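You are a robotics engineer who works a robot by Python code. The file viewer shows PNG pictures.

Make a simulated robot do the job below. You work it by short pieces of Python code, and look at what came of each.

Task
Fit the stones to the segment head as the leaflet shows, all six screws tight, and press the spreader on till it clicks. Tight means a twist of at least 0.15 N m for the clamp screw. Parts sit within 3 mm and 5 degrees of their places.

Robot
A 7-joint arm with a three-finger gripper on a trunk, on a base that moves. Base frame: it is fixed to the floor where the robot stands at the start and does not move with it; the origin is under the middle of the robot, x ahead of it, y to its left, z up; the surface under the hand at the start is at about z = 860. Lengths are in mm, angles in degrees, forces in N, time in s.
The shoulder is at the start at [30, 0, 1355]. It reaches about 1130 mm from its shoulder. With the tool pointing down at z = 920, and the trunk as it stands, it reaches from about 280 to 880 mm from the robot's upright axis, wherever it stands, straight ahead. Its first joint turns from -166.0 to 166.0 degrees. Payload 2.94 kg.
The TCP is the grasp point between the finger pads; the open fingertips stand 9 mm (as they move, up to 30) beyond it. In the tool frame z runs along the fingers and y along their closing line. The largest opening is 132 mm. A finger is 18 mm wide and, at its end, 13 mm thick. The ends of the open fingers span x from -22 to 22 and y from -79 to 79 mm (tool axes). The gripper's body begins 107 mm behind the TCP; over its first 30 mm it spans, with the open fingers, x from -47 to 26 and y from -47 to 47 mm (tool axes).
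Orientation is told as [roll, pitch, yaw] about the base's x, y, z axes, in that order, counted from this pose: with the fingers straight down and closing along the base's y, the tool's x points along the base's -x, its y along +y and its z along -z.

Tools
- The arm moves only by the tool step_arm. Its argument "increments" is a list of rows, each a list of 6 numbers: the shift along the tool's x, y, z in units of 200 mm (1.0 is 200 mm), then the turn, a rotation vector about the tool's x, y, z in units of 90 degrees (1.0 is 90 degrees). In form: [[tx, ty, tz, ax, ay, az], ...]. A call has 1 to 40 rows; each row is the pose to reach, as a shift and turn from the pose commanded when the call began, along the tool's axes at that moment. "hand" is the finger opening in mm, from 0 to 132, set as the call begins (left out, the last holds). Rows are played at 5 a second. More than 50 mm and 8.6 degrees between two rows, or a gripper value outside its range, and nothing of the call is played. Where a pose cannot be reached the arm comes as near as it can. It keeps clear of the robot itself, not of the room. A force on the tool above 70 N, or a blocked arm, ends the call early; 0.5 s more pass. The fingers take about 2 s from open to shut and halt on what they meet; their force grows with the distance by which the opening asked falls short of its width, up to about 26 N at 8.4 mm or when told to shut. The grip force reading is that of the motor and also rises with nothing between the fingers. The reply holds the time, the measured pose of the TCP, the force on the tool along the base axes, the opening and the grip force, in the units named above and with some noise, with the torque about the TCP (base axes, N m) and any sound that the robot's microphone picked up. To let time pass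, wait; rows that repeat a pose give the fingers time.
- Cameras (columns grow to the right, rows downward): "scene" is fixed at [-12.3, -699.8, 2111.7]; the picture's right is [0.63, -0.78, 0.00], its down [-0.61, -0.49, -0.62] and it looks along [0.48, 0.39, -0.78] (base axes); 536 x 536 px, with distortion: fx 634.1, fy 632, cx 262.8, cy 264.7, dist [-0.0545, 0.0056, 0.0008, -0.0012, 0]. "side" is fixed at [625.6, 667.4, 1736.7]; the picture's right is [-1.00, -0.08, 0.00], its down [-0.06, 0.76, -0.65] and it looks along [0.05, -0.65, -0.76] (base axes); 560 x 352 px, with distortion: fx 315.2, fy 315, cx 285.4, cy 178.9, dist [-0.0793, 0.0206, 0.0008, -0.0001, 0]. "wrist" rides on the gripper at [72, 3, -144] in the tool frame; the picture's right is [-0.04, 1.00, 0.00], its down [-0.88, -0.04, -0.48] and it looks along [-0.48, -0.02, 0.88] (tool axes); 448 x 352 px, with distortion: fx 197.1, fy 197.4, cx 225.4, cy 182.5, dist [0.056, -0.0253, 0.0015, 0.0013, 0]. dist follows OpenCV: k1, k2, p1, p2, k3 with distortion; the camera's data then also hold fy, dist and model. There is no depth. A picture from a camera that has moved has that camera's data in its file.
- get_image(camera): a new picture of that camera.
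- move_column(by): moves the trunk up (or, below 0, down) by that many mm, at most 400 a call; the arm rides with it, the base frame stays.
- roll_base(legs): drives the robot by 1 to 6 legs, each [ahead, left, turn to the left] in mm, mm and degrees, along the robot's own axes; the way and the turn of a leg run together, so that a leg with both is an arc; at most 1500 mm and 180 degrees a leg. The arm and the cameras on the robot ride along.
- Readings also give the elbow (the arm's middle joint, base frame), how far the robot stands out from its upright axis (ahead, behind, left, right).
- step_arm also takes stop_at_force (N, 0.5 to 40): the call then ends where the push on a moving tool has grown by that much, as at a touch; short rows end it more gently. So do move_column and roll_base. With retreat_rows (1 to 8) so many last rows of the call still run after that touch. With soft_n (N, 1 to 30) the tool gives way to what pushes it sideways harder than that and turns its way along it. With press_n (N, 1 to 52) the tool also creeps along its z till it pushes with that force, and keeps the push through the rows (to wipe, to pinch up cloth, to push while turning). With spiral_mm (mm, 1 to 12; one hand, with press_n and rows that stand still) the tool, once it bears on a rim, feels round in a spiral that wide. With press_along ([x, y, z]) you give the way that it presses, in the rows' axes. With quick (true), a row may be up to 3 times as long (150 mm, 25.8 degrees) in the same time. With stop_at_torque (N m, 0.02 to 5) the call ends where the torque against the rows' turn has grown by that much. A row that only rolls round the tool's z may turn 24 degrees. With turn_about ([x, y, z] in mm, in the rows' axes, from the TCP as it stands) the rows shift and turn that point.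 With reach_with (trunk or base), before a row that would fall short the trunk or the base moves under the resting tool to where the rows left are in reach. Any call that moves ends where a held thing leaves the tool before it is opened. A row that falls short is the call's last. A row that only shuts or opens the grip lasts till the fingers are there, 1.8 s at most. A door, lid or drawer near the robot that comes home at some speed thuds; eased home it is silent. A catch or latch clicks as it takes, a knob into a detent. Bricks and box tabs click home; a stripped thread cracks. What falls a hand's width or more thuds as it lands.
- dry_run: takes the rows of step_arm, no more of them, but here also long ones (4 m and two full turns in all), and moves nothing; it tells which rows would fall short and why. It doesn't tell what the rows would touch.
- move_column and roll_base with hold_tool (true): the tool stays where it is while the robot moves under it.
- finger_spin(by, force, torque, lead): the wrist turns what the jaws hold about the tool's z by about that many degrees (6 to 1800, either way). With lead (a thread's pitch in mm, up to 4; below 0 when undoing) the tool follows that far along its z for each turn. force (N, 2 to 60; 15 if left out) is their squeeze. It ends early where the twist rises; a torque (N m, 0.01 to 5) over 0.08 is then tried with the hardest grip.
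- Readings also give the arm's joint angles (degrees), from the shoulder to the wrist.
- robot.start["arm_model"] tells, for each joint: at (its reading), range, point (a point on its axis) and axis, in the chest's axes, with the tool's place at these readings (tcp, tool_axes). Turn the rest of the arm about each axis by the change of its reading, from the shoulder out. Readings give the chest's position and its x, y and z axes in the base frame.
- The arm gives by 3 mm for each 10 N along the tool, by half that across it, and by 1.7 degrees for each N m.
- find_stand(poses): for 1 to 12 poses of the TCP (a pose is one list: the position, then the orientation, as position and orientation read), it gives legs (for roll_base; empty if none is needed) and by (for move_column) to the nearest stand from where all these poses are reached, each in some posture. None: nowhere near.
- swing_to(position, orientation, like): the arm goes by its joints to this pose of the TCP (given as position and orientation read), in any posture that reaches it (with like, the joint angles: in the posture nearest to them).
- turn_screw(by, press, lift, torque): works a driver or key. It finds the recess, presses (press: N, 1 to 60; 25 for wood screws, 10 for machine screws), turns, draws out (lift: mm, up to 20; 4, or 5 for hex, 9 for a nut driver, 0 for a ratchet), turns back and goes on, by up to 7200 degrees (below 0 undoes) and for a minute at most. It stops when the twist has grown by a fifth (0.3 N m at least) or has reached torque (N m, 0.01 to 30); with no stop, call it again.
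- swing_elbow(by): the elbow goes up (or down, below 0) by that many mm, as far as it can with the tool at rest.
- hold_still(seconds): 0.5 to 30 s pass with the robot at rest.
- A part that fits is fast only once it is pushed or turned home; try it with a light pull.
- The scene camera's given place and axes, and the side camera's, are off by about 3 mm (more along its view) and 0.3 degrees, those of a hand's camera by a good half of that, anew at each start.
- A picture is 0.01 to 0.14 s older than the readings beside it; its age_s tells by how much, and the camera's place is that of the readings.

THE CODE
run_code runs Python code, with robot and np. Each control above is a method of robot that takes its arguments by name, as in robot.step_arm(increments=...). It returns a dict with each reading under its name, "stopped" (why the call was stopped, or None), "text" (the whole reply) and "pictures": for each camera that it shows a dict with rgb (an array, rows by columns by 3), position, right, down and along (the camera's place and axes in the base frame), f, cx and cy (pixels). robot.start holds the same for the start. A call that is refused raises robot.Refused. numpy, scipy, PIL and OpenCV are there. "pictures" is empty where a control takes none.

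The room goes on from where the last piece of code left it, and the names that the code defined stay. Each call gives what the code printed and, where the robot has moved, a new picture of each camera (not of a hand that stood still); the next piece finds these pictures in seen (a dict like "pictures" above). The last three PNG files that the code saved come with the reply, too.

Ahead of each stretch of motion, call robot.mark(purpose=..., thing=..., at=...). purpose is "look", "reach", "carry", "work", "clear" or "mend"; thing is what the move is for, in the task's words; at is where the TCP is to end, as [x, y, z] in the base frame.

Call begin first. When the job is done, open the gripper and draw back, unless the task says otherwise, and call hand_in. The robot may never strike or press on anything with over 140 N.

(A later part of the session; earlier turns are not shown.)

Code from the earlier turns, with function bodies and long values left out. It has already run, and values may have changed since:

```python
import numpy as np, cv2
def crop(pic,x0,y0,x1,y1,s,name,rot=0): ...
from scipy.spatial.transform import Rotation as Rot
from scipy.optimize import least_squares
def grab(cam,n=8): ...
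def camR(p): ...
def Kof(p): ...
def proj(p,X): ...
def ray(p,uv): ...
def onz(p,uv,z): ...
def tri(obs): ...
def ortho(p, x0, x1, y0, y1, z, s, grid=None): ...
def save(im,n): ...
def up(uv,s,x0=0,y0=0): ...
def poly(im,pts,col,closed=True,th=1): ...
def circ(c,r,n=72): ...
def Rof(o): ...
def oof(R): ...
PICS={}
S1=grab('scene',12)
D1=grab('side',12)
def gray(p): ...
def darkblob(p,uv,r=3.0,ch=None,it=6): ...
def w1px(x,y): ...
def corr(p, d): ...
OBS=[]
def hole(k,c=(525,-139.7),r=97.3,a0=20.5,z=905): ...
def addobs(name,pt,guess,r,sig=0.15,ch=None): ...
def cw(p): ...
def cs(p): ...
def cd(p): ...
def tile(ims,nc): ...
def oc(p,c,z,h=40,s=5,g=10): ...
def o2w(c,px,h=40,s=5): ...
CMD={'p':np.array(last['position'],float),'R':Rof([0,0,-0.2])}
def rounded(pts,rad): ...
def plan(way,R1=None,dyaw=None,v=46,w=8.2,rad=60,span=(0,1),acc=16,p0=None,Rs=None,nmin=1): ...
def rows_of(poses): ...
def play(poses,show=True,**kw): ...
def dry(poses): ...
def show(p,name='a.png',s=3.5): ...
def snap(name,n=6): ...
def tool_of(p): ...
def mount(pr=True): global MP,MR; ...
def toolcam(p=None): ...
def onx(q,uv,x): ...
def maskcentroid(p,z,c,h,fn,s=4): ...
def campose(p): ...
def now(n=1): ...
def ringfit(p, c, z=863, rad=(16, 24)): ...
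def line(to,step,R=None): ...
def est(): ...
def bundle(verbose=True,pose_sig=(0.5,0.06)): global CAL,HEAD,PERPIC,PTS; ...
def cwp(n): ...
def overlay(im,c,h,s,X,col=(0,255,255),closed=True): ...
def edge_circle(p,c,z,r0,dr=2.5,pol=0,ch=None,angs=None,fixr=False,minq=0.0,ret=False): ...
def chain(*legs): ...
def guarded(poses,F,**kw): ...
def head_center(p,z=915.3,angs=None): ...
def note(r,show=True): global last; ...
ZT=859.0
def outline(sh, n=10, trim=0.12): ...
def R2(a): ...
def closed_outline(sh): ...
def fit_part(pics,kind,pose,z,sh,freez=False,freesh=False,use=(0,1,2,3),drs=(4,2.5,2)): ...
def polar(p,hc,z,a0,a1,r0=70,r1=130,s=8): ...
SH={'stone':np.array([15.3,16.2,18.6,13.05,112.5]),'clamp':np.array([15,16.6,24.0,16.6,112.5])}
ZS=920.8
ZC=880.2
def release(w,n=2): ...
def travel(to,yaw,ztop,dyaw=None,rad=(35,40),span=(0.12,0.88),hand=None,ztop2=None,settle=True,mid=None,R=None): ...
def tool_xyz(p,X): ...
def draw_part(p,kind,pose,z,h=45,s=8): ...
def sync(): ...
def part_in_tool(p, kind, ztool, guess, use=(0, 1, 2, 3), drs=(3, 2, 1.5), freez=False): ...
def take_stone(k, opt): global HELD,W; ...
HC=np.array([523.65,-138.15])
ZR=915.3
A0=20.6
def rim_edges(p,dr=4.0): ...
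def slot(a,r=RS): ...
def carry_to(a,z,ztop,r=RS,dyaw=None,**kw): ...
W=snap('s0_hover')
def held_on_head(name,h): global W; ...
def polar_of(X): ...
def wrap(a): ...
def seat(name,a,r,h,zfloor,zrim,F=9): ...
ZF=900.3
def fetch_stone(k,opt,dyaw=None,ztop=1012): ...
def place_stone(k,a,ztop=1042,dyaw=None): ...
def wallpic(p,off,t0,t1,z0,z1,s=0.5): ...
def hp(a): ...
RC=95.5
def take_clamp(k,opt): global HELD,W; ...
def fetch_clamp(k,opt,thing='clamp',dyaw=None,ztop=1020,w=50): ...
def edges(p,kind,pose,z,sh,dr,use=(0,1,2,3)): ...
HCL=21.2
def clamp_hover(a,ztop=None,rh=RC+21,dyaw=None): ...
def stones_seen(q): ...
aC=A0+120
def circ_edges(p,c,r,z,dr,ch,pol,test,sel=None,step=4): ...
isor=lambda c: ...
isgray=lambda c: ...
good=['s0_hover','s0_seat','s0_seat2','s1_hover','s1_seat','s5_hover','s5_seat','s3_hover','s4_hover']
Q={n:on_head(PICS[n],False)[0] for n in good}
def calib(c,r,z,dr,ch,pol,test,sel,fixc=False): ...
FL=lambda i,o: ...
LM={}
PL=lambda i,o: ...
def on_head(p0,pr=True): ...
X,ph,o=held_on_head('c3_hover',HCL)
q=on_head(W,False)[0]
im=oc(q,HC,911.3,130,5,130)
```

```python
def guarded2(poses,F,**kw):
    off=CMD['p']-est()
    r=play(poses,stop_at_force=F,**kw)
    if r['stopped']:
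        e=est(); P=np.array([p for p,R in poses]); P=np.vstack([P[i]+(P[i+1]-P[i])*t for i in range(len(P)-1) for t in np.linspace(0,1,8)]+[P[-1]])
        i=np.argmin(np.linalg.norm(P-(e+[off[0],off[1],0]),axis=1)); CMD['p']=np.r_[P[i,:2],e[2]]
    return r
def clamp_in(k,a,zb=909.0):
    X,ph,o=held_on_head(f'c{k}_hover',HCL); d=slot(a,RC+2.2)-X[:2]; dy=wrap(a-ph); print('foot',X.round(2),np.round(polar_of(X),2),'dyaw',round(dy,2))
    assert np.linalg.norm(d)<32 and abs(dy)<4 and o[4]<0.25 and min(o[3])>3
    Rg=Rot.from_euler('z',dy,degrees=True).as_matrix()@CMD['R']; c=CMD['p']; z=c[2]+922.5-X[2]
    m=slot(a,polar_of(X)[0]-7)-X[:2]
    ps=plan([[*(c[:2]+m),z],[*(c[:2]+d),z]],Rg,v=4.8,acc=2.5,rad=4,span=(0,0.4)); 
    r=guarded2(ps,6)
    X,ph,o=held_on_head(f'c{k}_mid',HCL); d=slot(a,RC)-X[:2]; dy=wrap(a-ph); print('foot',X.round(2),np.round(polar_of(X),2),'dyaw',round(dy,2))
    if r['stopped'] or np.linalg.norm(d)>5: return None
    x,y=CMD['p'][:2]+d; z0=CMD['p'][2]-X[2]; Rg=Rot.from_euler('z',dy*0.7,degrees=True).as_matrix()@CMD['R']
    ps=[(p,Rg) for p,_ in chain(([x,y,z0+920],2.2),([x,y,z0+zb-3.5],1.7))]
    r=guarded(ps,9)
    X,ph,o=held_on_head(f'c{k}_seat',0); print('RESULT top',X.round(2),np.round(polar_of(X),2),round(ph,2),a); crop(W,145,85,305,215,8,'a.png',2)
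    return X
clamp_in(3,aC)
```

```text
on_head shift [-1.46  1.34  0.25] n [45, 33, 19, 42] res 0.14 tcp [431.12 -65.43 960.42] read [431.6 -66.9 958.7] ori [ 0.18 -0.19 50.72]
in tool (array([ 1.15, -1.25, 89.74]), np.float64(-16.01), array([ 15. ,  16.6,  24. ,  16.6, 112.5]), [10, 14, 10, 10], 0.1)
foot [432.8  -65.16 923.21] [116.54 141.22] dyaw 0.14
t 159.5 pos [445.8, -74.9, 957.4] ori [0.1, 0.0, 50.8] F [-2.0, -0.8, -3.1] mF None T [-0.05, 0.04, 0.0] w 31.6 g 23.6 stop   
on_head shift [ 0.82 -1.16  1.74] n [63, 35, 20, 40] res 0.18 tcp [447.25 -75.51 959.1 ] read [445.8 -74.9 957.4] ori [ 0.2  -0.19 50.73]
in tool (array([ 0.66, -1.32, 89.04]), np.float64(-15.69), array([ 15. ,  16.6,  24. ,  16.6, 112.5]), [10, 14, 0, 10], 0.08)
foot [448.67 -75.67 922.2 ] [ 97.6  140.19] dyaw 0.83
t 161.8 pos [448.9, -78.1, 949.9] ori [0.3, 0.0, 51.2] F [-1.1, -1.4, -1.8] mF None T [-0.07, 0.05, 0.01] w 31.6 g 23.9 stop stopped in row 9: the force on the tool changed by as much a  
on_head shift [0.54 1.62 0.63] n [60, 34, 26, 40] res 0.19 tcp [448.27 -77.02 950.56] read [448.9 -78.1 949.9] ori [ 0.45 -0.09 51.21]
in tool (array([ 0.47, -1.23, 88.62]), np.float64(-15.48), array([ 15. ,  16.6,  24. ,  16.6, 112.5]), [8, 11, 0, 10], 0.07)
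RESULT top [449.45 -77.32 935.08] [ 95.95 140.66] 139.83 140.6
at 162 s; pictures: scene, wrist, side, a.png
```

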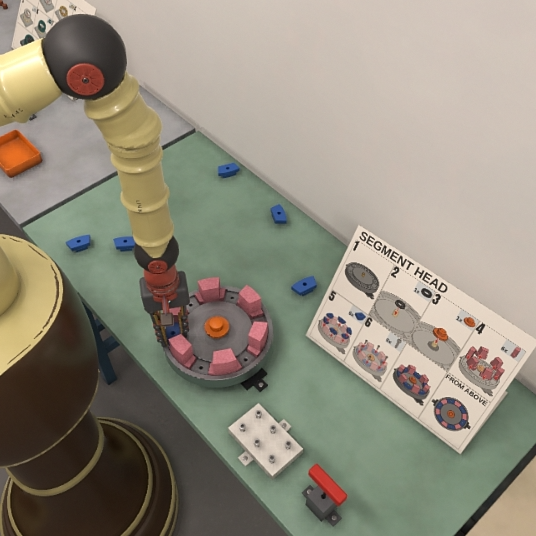

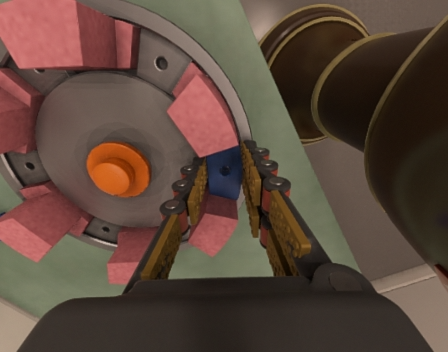

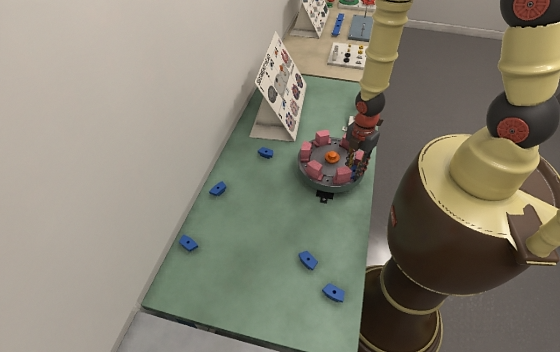

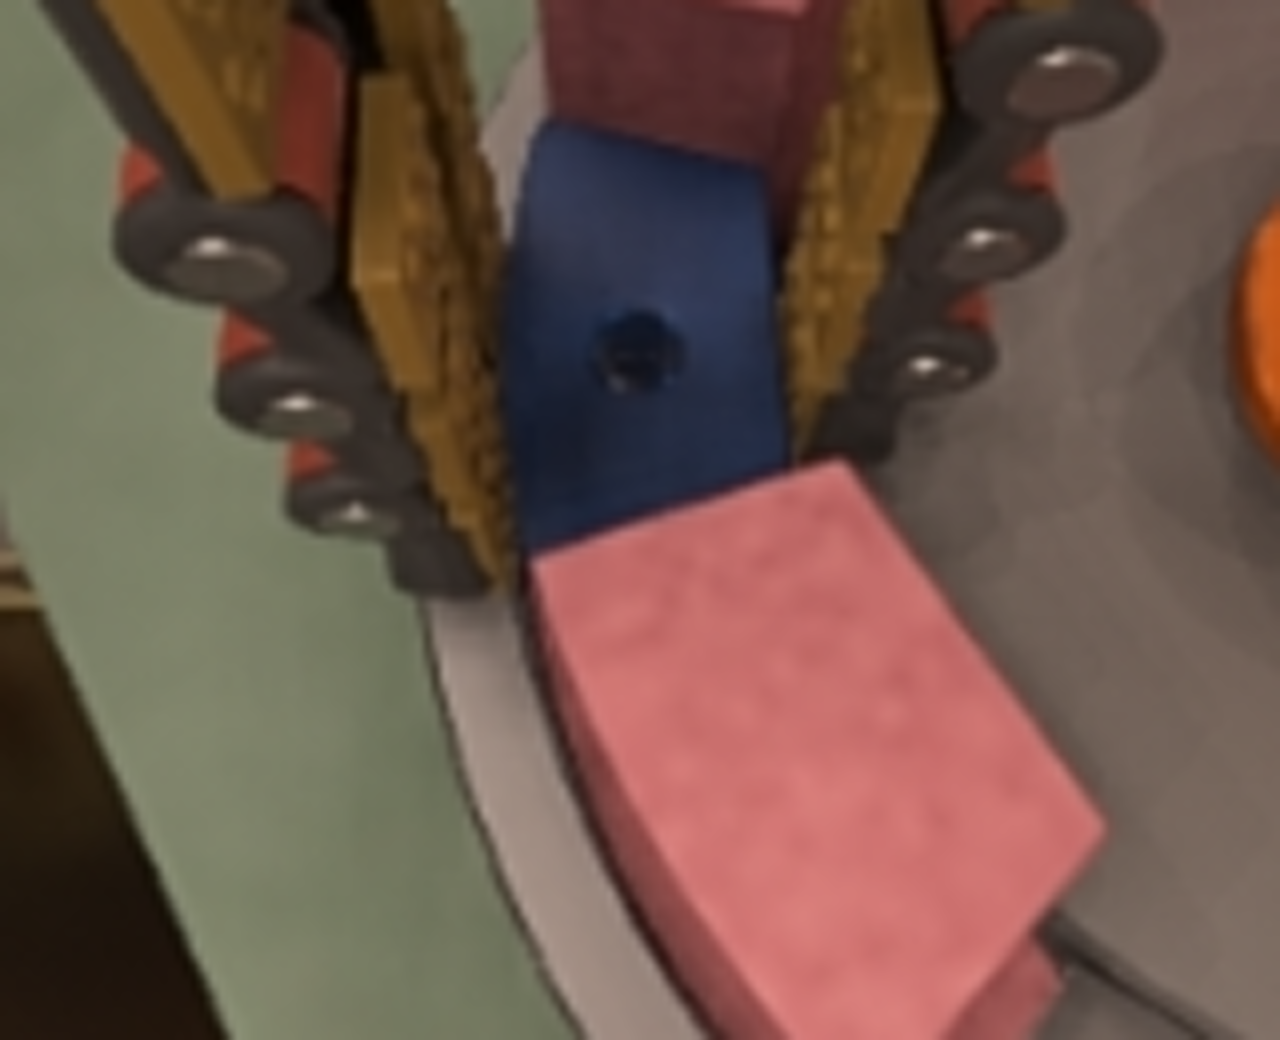

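```python
def drop(p,top,low,z):
    X=onz(p,w1px(*top),z); s=least_squares(lambda h:proj(p,X-[0,0,h[0]])-w1px(*low),[10.]); return X.round(1),s.x.round(2),s.fun.round(2)
p=cw(PICS['c3_grip'])
for a_,b_ in [((1262,463),(1242,486)),((1357,455),(1338,477)),((1163,360),(1146,385))]: print('wing',drop(p,a_,b_,ZC))
p=cw(PICS['spr_low'])
print('stone top to shoulder root',drop(p,(1458,741),(1300,793),ZS),drop(p,(1300,643),(1187,714),ZS))
X=onz(p,w1px(1234,841),ZT); print('foot end',least_squares(lambda h:proj(p,X+[0,0,h[0]])-w1px(1278,830),[10.]).x)
X=onz(p,w1px(1141,760),ZT); print('foot end',least_squares(lambda h:proj(p,X+[0,0,h[0]])-w1px(1173,742),[10.]).x)
crop(PICS['c3_grip'],50,195,130,270,14,'a.png',2)
S=grab('scene',10); crop(S,150,275,230,365,12,'b.png')
q,t,R=on_head(PICS['c3_seat']); uv=darkblob(PICS['c3_seat'],proj(q,[*slot(aC,97),934]),7,2); print(np.round(polar_of(onz(q,uv,t[2]-16.3)),2))
```

```text
wing (array([598.9, 212.1, 880.2]), array([10.34]), array([0.32, 0.31]))
wing (array([623.8, 224.5, 880.2]), array([8.83]), array([0.74, 0.83]))
wing (array([567.4, 244.6, 880.2]), array([10.92]), array([-0.22, -0.14]))
stone top to shoulder root (array([ 818.1, -136.8,  920.8]), array([42.64]), array([-0.03, -0.1 ])) (array([ 829.9, -111.1,  920.8]), array([41.94]), array([0.24, 0.39]))
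foot end [17.36270184]
foot end [17.01327173]
on_head shift [0.54 1.62 0.63] n [60, 34, 26, 40] res 0.19 tcp [448.27 -77.02 950.56] read [448.9 -78.1 949.9] ori [ 0.45 -0.09 51.21]
[ 97.52 140.48]
at 162 s; pictures: a.png, b.png
```

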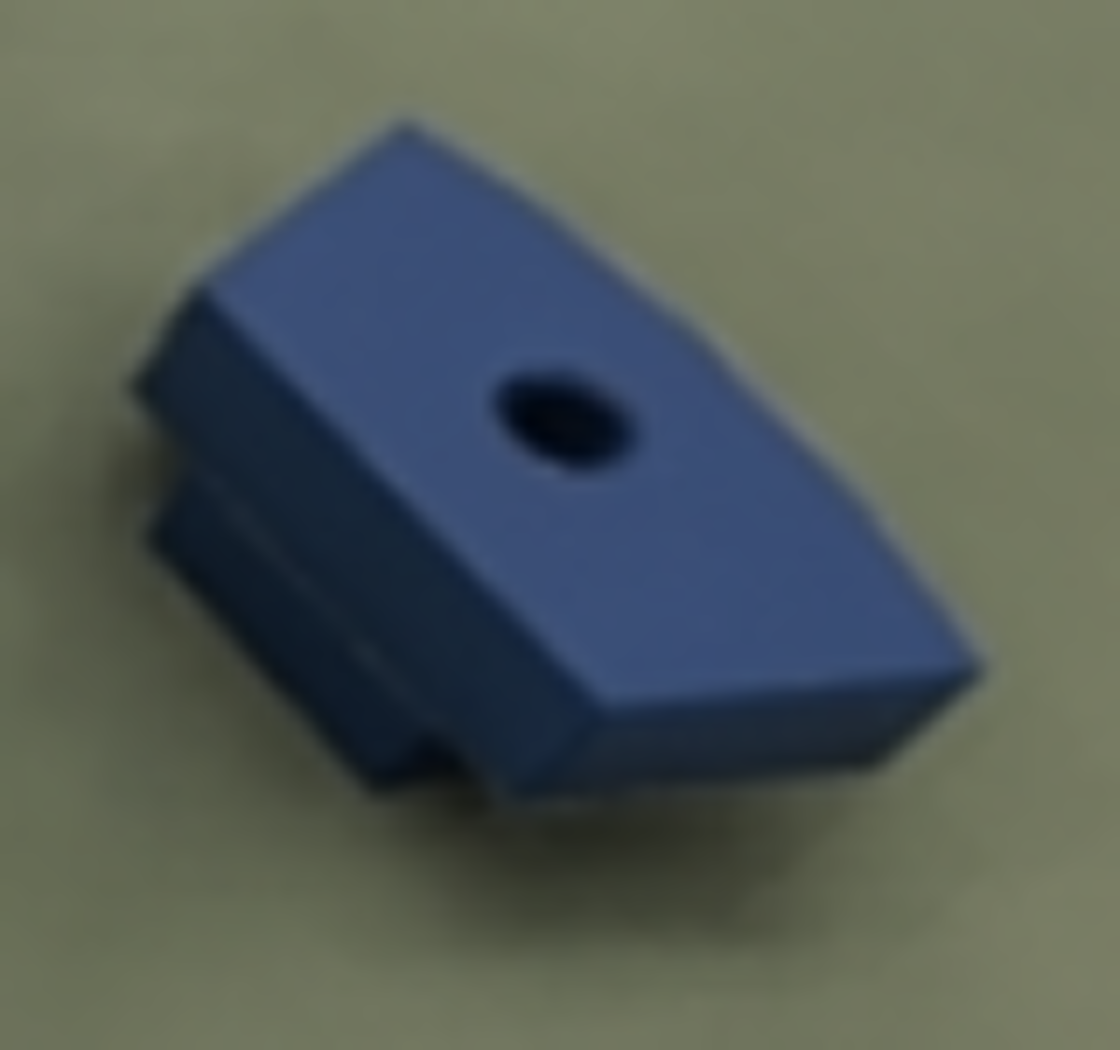

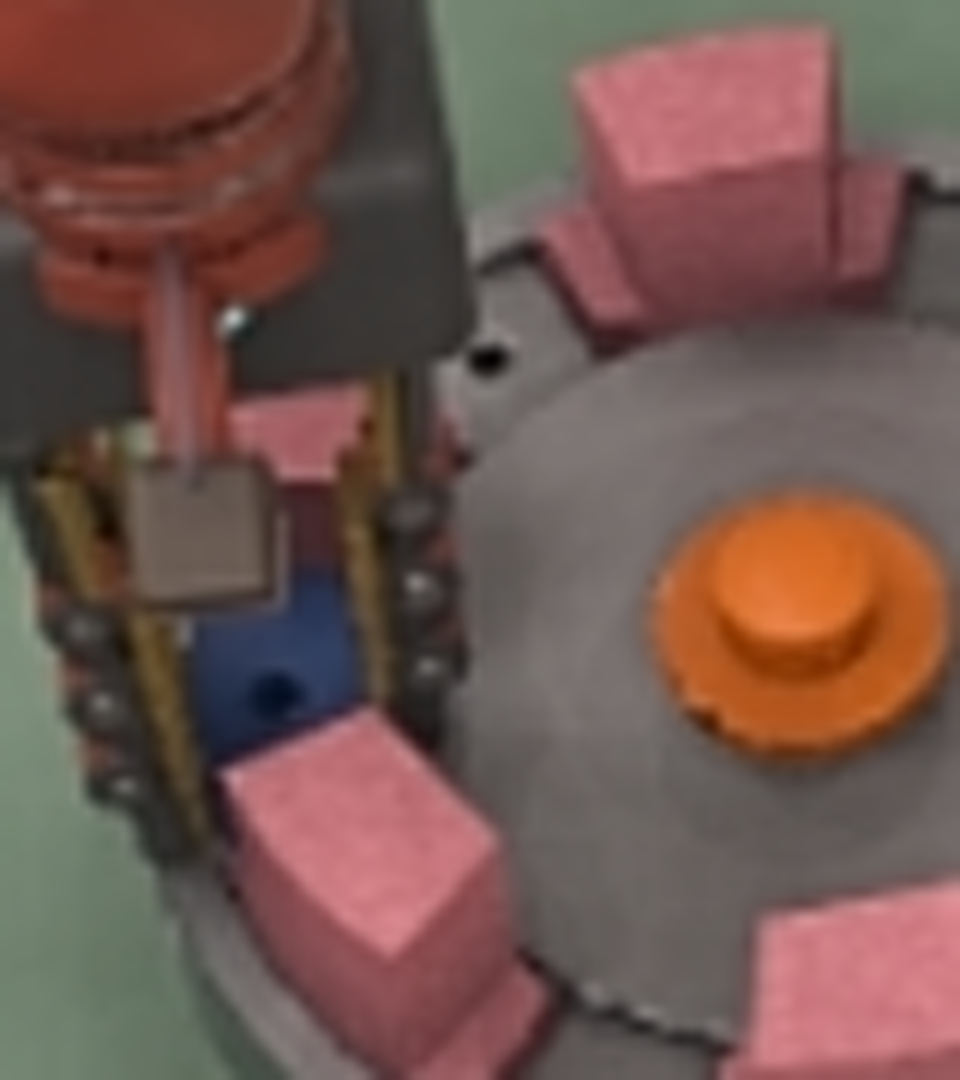

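```python
def held_fixed(name,o,h):
    global W
    W=snap(name); q,t,R=on_head(W)
    X=t+R@np.array([-o[0][0],o[0][1],-o[1]+h]); ph=oof(R)[2]+o[0][2]
    uv=darkblob(W,proj(q,t+R@np.array([-o[0][0],o[0][1],-o[1]])),7.5,2); H=onz(q,uv,t[2]+o[1]); print('  hole',np.round(polar_of(H),2))
    return X,ph
def clamp_in(k,a,zb=911.0):
    X,ph,o=held_on_head(f'c{k}_hover',HCL); d=slot(a,RC+2.2)-X[:2]; dy=wrap(a-ph); print('foot',X.round(2),np.round(polar_of(X),2),'dyaw',round(dy,2))
    stones_seen(on_head(W,False)[0])
    assert np.linalg.norm(d)<34 and abs(dy)<4 and o[4]<0.25 and min(o[3])>2
    Rg=Rot.from_euler('z',dy,degrees=True).as_matrix()@CMD['R']; c=CMD['p']; z=c[2]+922.8-X[2]
    m=slot(a,polar_of(X)[0]-7)-X[:2]
    ps=plan([[*(c[:2]+m),z],[*(c[:2]+d),z]],Rg,v=4.8,acc=2.5,rad=4,span=(0,0.4)); 
    r=guarded2(ps,6)
    X,ph=held_fixed(f'c{k}_mid',o,HCL); d=slot(a,RC)-X[:2]; dy=wrap(a-ph); print('foot',X.round(2),np.round(polar_of(X),2),'dyaw',round(dy,2))
    if r['stopped'] or np.linalg.norm(d)>5: return None
    x,y=CMD['p'][:2]+d; z0=CMD['p'][2]-X[2]; Rg=Rot.from_euler('z',dy*0.7,degrees=True).as_matrix()@CMD['R']
    ps=[(p,Rg) for p,_ in chain(([x,y,z0+920],2.2),([x,y,z0+zb-4.5],1.7))]
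    r=guarded(ps,10)
    X,ph=held_fixed(f'c{k}_seat',o,0); print('RESULT top',X.round(2),np.round(polar_of(X),2),round(ph,2),a); crop(W,145,85,305,215,8,'a.png',2)
    return X
ok=fetch_clamp(0,-1,ztop=1012); print(ok)
if ok:
    aC=A0+60; clamp_hover(aC,ztop=1016); clamp_in(0,aC); show(W,'c.png')
```

```text
t 163.1 pos [449.3, -77.6, 950.0] ori [0.4, 0.0, 51.2] F [-1.0, 0.3, -0.2] mF [-0.36, -0.39, 0.21] T [0.0, -0.02, -0.03] w 50.3 g 0.1 stop   
t 166.4 pos [768.8, -200.5, 924.3] ori [0.1, 0.1, -20.8] F [-0.1, -0.5, -0.9] mF None T [-0.02, -0.03, 0.04] w 50.3 g 0.1 stop   
seen (array([ 770.71, -201.29,   69.51]), 880.2, array([ 15. ,  16.6,  24. ,  16.6, 112.5]), [10, 14, 10, 10], 0.14) [ 769.7 -201.   925.3]
t 168.5 pos [771.5, -199.5, 896.2] ori [0.2, 0.2, -20.4] F [0.2, 0.1, 0.0] mF None T [-0.01, 0.0, 0.02] w 50.3 g 0.0 stop   
low (array([-1.02, -1.45, 89.82]), np.float64(-15.9), array([ 15. ,  16.6,  24. ,  16.6, 112.5]), [10, 14, 10, 10], 0.06)
t 169.8 pos [771.4, -199.0, 896.2] ori [0.3, 0.2, -20.4] F [1.4, -1.1, 0.0] mF [0.1, -0.26, 0.14] T [0.04, 0.01, -0.02] w 31.6 g 23.8 stop   
held (array([-1.08, -1.41, 89.61]), np.float64(-15.94), array([ 15. ,  16.6,  24. ,  16.6, 112.5]), [10, 14, 10, 10], 0.08) ztool 15.94 (array([-2.66, -1.36, 89.98]), np.float64(-12.98), array([ 15. ,  16.6,  24. ,  16.6, 112.5]), [10, 14, 10, 10], 0.09)
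True
t 173.0 pos [540.4, -20.8, 961.2] ori [-0.1, 0.2, -9.1] F [0.4, -0.5, -2.5] mF None T [-0.04, -0.01, -0.01] w 31.6 g 23.5 stop   
on_head shift [-1.27  0.    1.  ] n [38, 36, 20, 21] res 0.11 tcp [541.69 -20.49 961.49] read [540.4 -20.8 961.2] ori [ 0.04  0.11 -9.08]
in tool (array([-0.69, -1.3 , 89.39]), np.float64(-15.79), array([ 15. ,  16.6,  24. ,  16.6, 112.5]), [10, 14, 10, 10], 0.07)
foot [540.74 -21.62 924.5 ] [117.77  81.66] dyaw 0.29
  stone 50.6 [96.83 49.82] 50.5 ([0, 14, 4, 5], 0.08)
  stone 110.6 [ 96.6  110.25] 110.6 ([10, 14, 10, 10], 0.1)
  stone 170.6 [ 96.19 170.62] 170.4 ([10, 8, 0, 10], 0.07)
  stone -69.4 [ 97.26 -69.41] -71.0 ([10, 7, 10, 0], 0.18)
  stone -9.4 [97.01 -9.8 ] -10.4 ([10, 12, 7, 10], 0.12)
t 174.7 pos [542.1, -41.8, 957.9] ori [0.0, 0.2, -8.7] F [-1.5, 0.8, -1.7] mF None T [0.03, 0.01, 0.01] w 31.6 g 23.1 stop   
on_head shift [-0.79  1.49 -0.33] n [57, 41, 24, 18] res 0.14 tcp [542.24 -40.47 959.84] read [542.1 -41.8 957.9] ori [ 0.2   0.2  -8.58]
  hole [99.3  79.37]
foot [541.25 -41.5  922.85] [98.24 79.68] dyaw -0.21
t 177.1 pos [539.5, -43.9, 949.5] ori [0.0, 0.5, -8.6] F [-1.5, 0.7, -1.3] mF None T [0.03, 0.12, 0.01] w 31.6 g 23.8 stop stopped in row 9: the force on the tool changed by as much a  
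on_head shift [ 0.54  1.19 -0.29] n [54, 39, 22, 17] res 0.13 tcp [541.06 -42.57 949.76] read [539.5 -43.9 949.5] ori [ 0.02  0.38 -8.59]
  hole [96.96 80.09]
RESULT top [540.08 -43.73 933.98] [95.84 80.13] 80.8 80.6
at 177 s; pictures: scene, wrist, side, b.png, a.png, c.png
```

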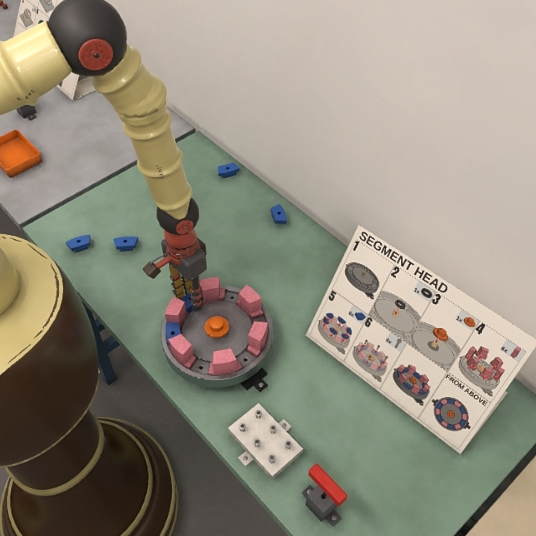

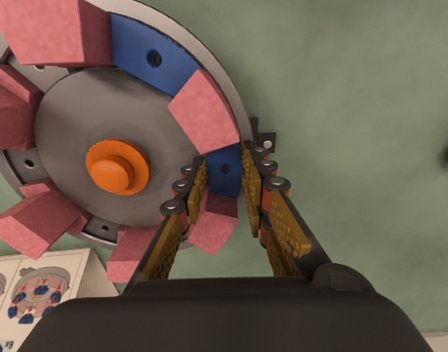

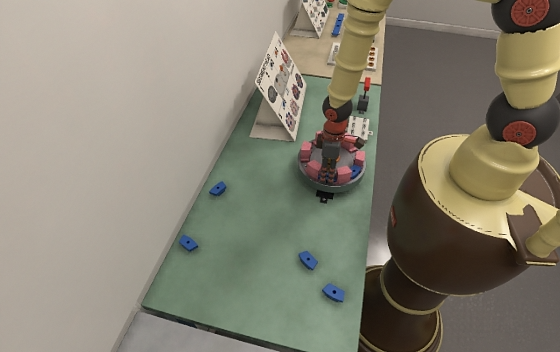

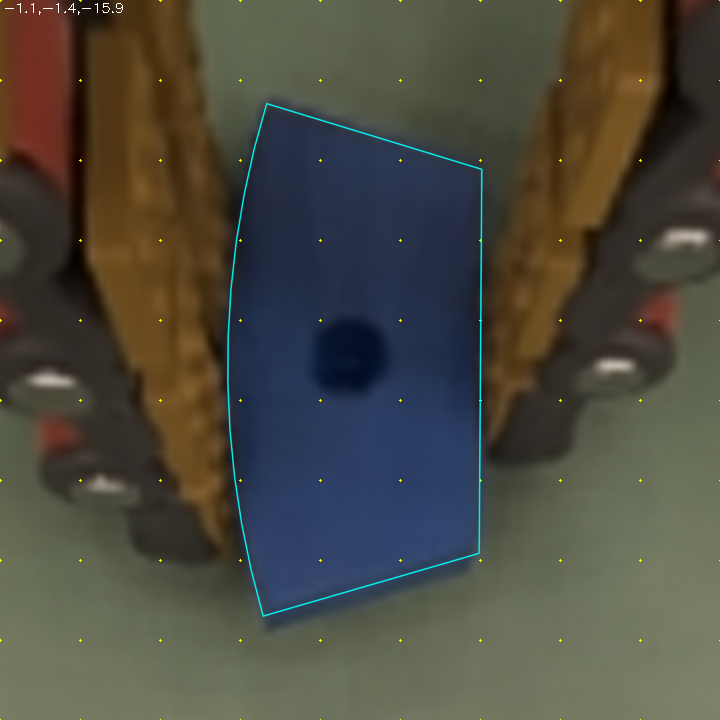

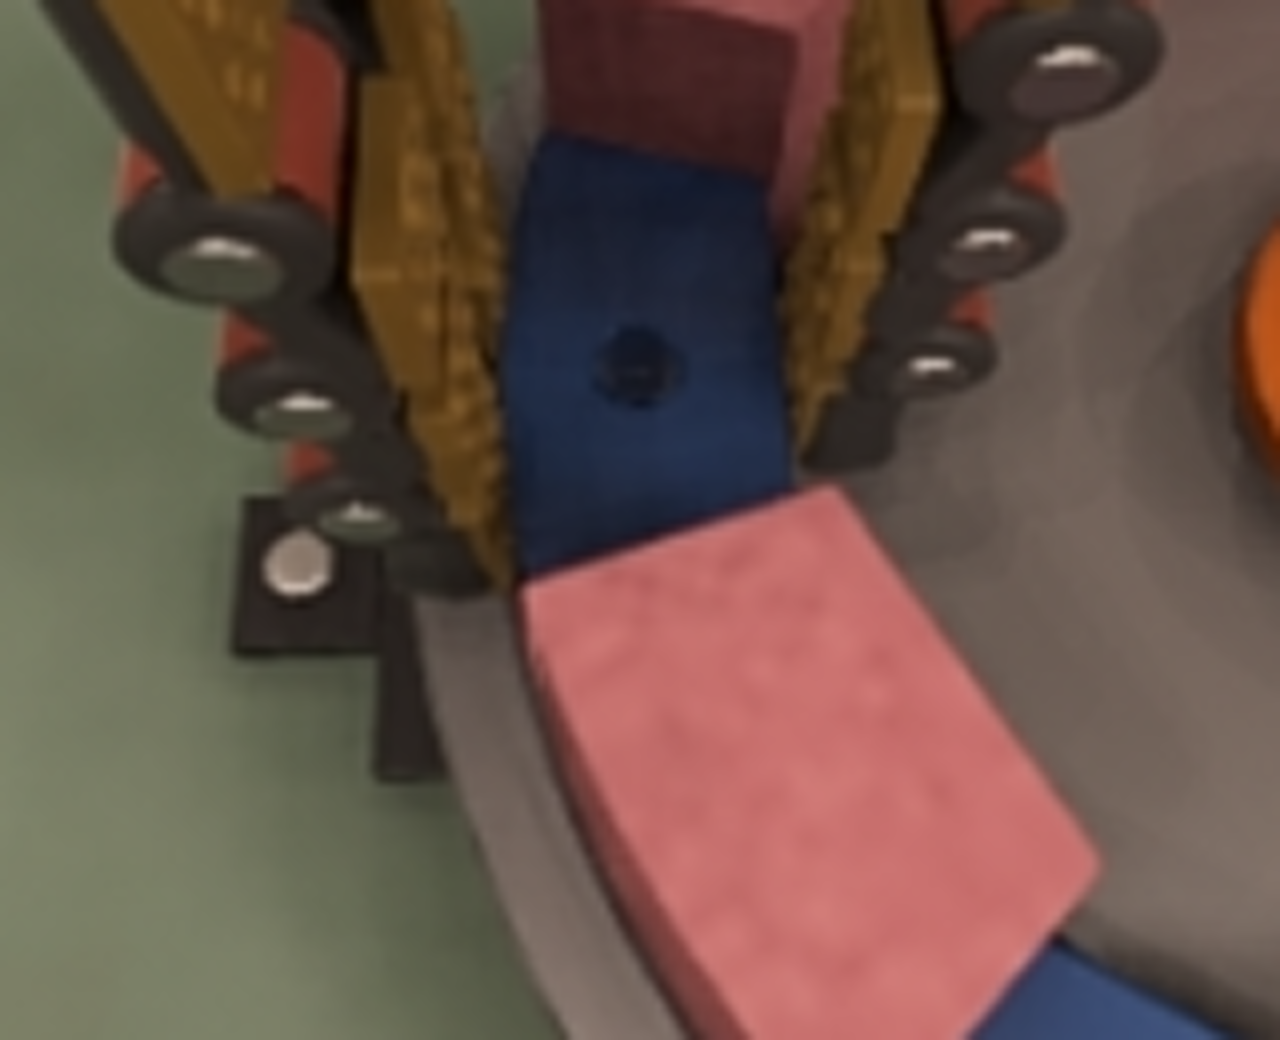

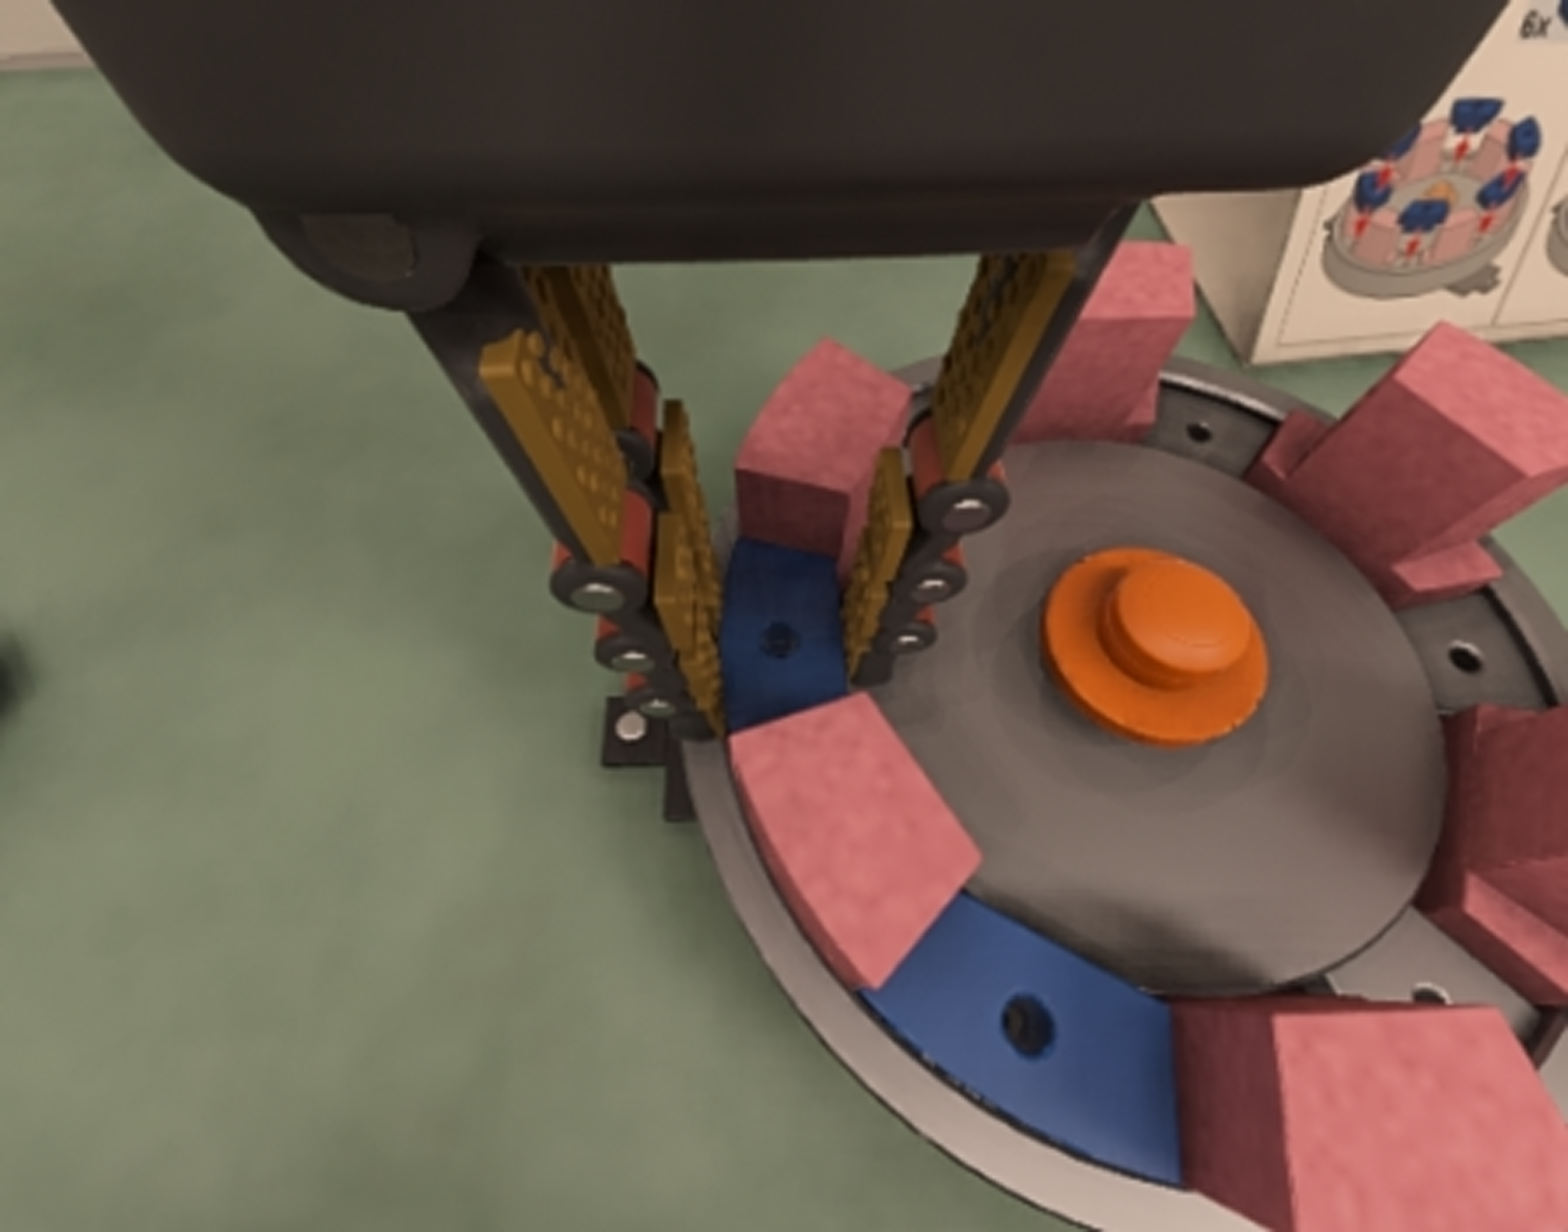

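```python
q,t,R=on_head(W)
def clamp_check(q,a,z=933.0):
    o=fit_part([q],'clamp',[*slot(a,RC),a],z,SH['clamp'],drs=(2.5,2),freez=True); print('clamp',a,np.round(polar_of(o[0]),2),o[0][2],o[1],o[3:]); return o
clamp_check(q,A0+120)
c=slot(A0+120,97)
ims=[]
for z in (933,911.3):
    im=oc(q,c,z,12,30,12); im=np.clip(im.astype(float)*2.2,0,255).astype(np.uint8); overlay(im,c,12,30,circ([*c,0],4.75 if z>920 else 4)); ims.append(im)
save(np.hstack(ims),'a.png')
```

```text
on_head shift [ 0.54  1.19 -0.29] n [54, 39, 22, 17] res 0.13 tcp [541.06 -42.57 949.76] read [539.5 -43.9 949.5] ori [ 0.02  0.38 -8.59]
clamp 140.6 [ 96.25 139.19] 141.57 934.93 ([10, 14, 10, 0], 0.05)
at 177 s; pictures: a.png
```

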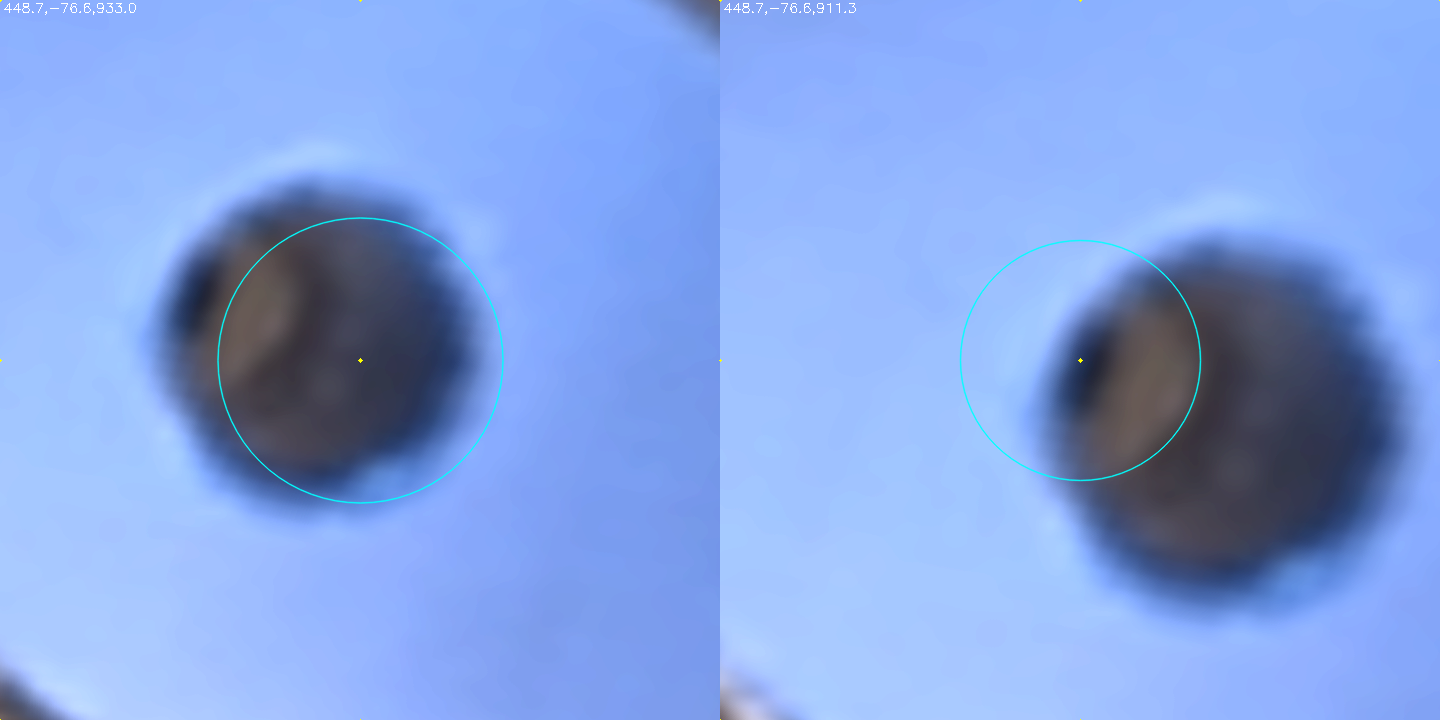

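```python
S=grab('scene',12)
# refine scene/side corrections on the head from the first pictures
def fix_cam(p,p_ref,obsname):
    o=[x for x in OBS if x[0]==obsname and x[1][0]=='H']; X=np.array([[*slot(A0+60*int(x[1][1]),97),910.6] for x in o]); U=np.array([x[2] for x in o])
    return (proj(p_ref,X)-U).mean(0)
dS=fix_cam(None,cs(S1),'S1'); dD=fix_cam(None,cd(D1),'D1'); print(dS,dD)
def csh(p): q=cs(p); q['cx']=q['cx']-dS[0]; q['cy']=q['cy']-dS[1]; return q
def cdh(p): q=cd(p); q['cx']=q['cx']-dD[0]; q['cy']=q['cy']-dD[1]; return q
obs=[]
for n in ['c0_hover','c0_mid','c0_seat']:
    q=on_head(PICS[n],False)[0]; e=edge_circle(q,c+[0.5,1],932,5.2,1.8,pol=1,ch=[-.3,0,1]); print(n,e); obs.append((q,proj(q,[*e[0][:2],932])))
qs=csh(S); uv=darkblob(S,proj(qs,[*c,932]),2.8,2); obs.append((qs,uv))
X,res=tri(obs); print(X.round(2),np.round(polar_of(X),2),res)
for z in (929,931,933): print(z,onz(qs,uv,z).round(2)[:2]-c,onz(*obs[2],z).round(2)[:2]-c)
crop(S,155,305,200,350,20,'a.png')
```

```text
[ 0.29590255 -0.30013358] [-0.40757442  0.05154697]
c0_hover (array([449.36, -75.49,   4.91]), 72, 0.07)
c0_mid (array([449.14, -75.39,   5.02]), 72, 0.11)
c0_seat (array([449.16, -75.41,   5.04]), 72, 0.1)
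[449.43 -75.33 932.59] [ 97.24 139.76] [array([-0.09,  0.03]), array([-0.03,  0.38]), array([-0.02,  0.36]), array([-0.22,  0.07])]
929 [2.56515663 2.90114022] [0.10515663 0.31114022]
931 [1.79515663 1.85114022] [0.34515663 0.88114022]
933 [1.01515663 0.79114022] [0.58515663 1.46114022]
at 177 s; pictures: a.png
```

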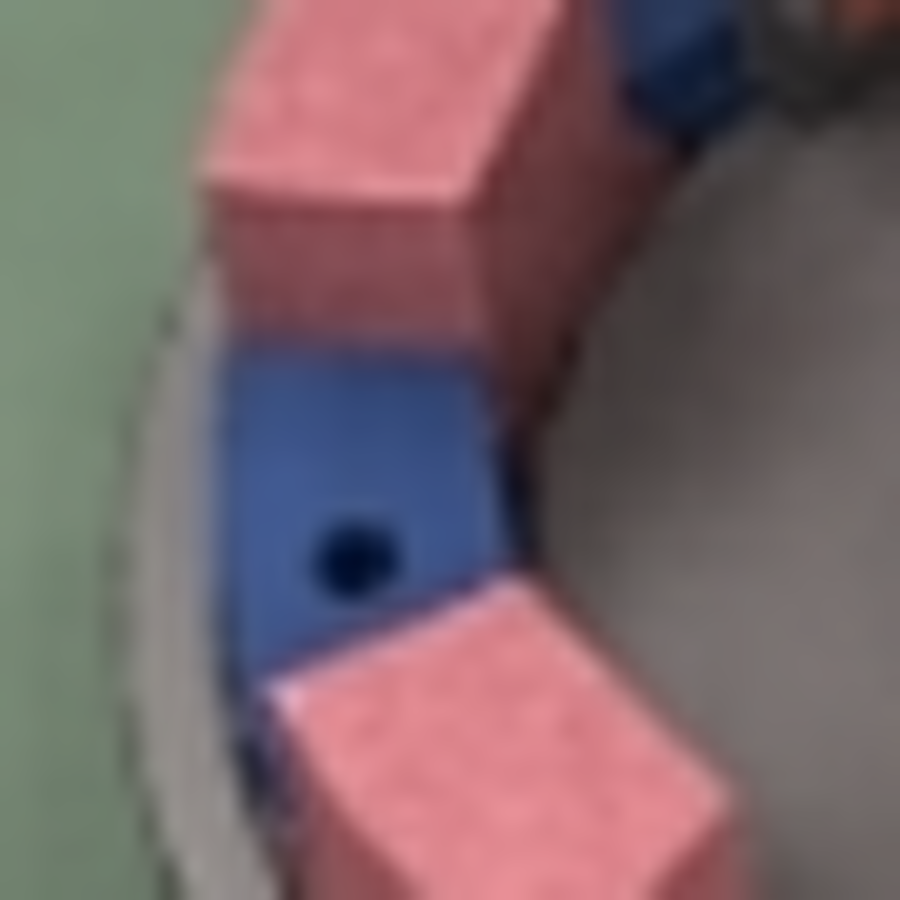

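```python
def trim(a,X):
    e=slot(a,RC)-X[:2]; tg=np.array([-np.sin(np.radians(a)),np.cos(np.radians(a))]); et=e@tg
    if abs(et)>0.6:
        r=play([(CMD['p']+[*(tg*et*1.3),0],CMD['R'])]*2); W=snap('trim',4); q,t,R=on_head(W); return t
X=np.r_[slot(80.13,95.84),934]
print(trim(aC,X))
ok=fetch_clamp(2,1,ztop=1012); print(ok); show(W)
```

```text
t 177.5 pos [539.1, -43.9, 949.6] ori [0.0, 0.1, -8.6] F [-0.5, -0.6, -1.7] mF None T [0.0, -0.01, -0.01] w 31.6 g 23.6 stop   
on_head shift [-0.78  0.28  0.66] n [53, 39, 22, 17] res 0.12 tcp [540.85 -42.81 949.73] read [539.1 -43.9 949.6] ori [ 0.03  0.21 -8.59]
[540.84504982 -42.80630425 949.72605852]
t 178.7 pos [538.5, -42.9, 949.8] ori [0.0, 0.2, -8.6] F [-0.1, 0.0, 0.4] mF [0.07, 0.09, -0.24] T [0.0, 0.01, -0.01] w 50.6 g 0.1 stop   
t 183.3 pos [965.1, 212.9, 925.9] ori [-0.2, 0.3, -31.0] F [-0.4, 0.4, 0.2] mF None T [0.0, 0.0, -0.03] w 50.6 g 0.1 stop   
seen (array([ 966.61,  215.06, -121.21]), 880.2, array([ 15. ,  16.6,  24. ,  16.6, 112.5]), [10, 14, 10, 10], 0.14) [966.  212.7 925.9]
t 185.2 pos [967.4, 217.4, 895.8] ori [-0.1, 0.3, -31.1] F [1.2, -0.6, -0.2] mF None T [-0.04, 0.03, 0.0] w 50.6 g 0.0 stop   
low (array([ -1.41,  -0.54, -90.02]), np.float64(-15.85), array([ 15. ,  16.6,  24. ,  16.6, 112.5]), [10, 14, 10, 10], 0.03)
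t 186.8 pos [967.3, 217.0, 895.9] ori [0.1, 0.3, -31.1] F [0.1, 0.8, 0.2] mF [-0.04, -0.15, 0.01] T [0.01, -0.05, 0.02] w 31.6 g 23.1 stop   
held (array([ -1.62,   0.16, -90.12]), np.float64(-16.15), array([ 15. ,  16.6,  24. ,  16.6, 112.5]), [10, 14, 10, 10], 0.06) ztool 16.15 (array([ -2.65,   0.21, -90.17]), np.float64(-14.35), array([ 15. ,  16.6,  24. ,  16.6, 112.5]), [10, 14, 10, 10], 0.06)
True
at 187 s; pictures: scene, wrist, side, b.png, a.png
```

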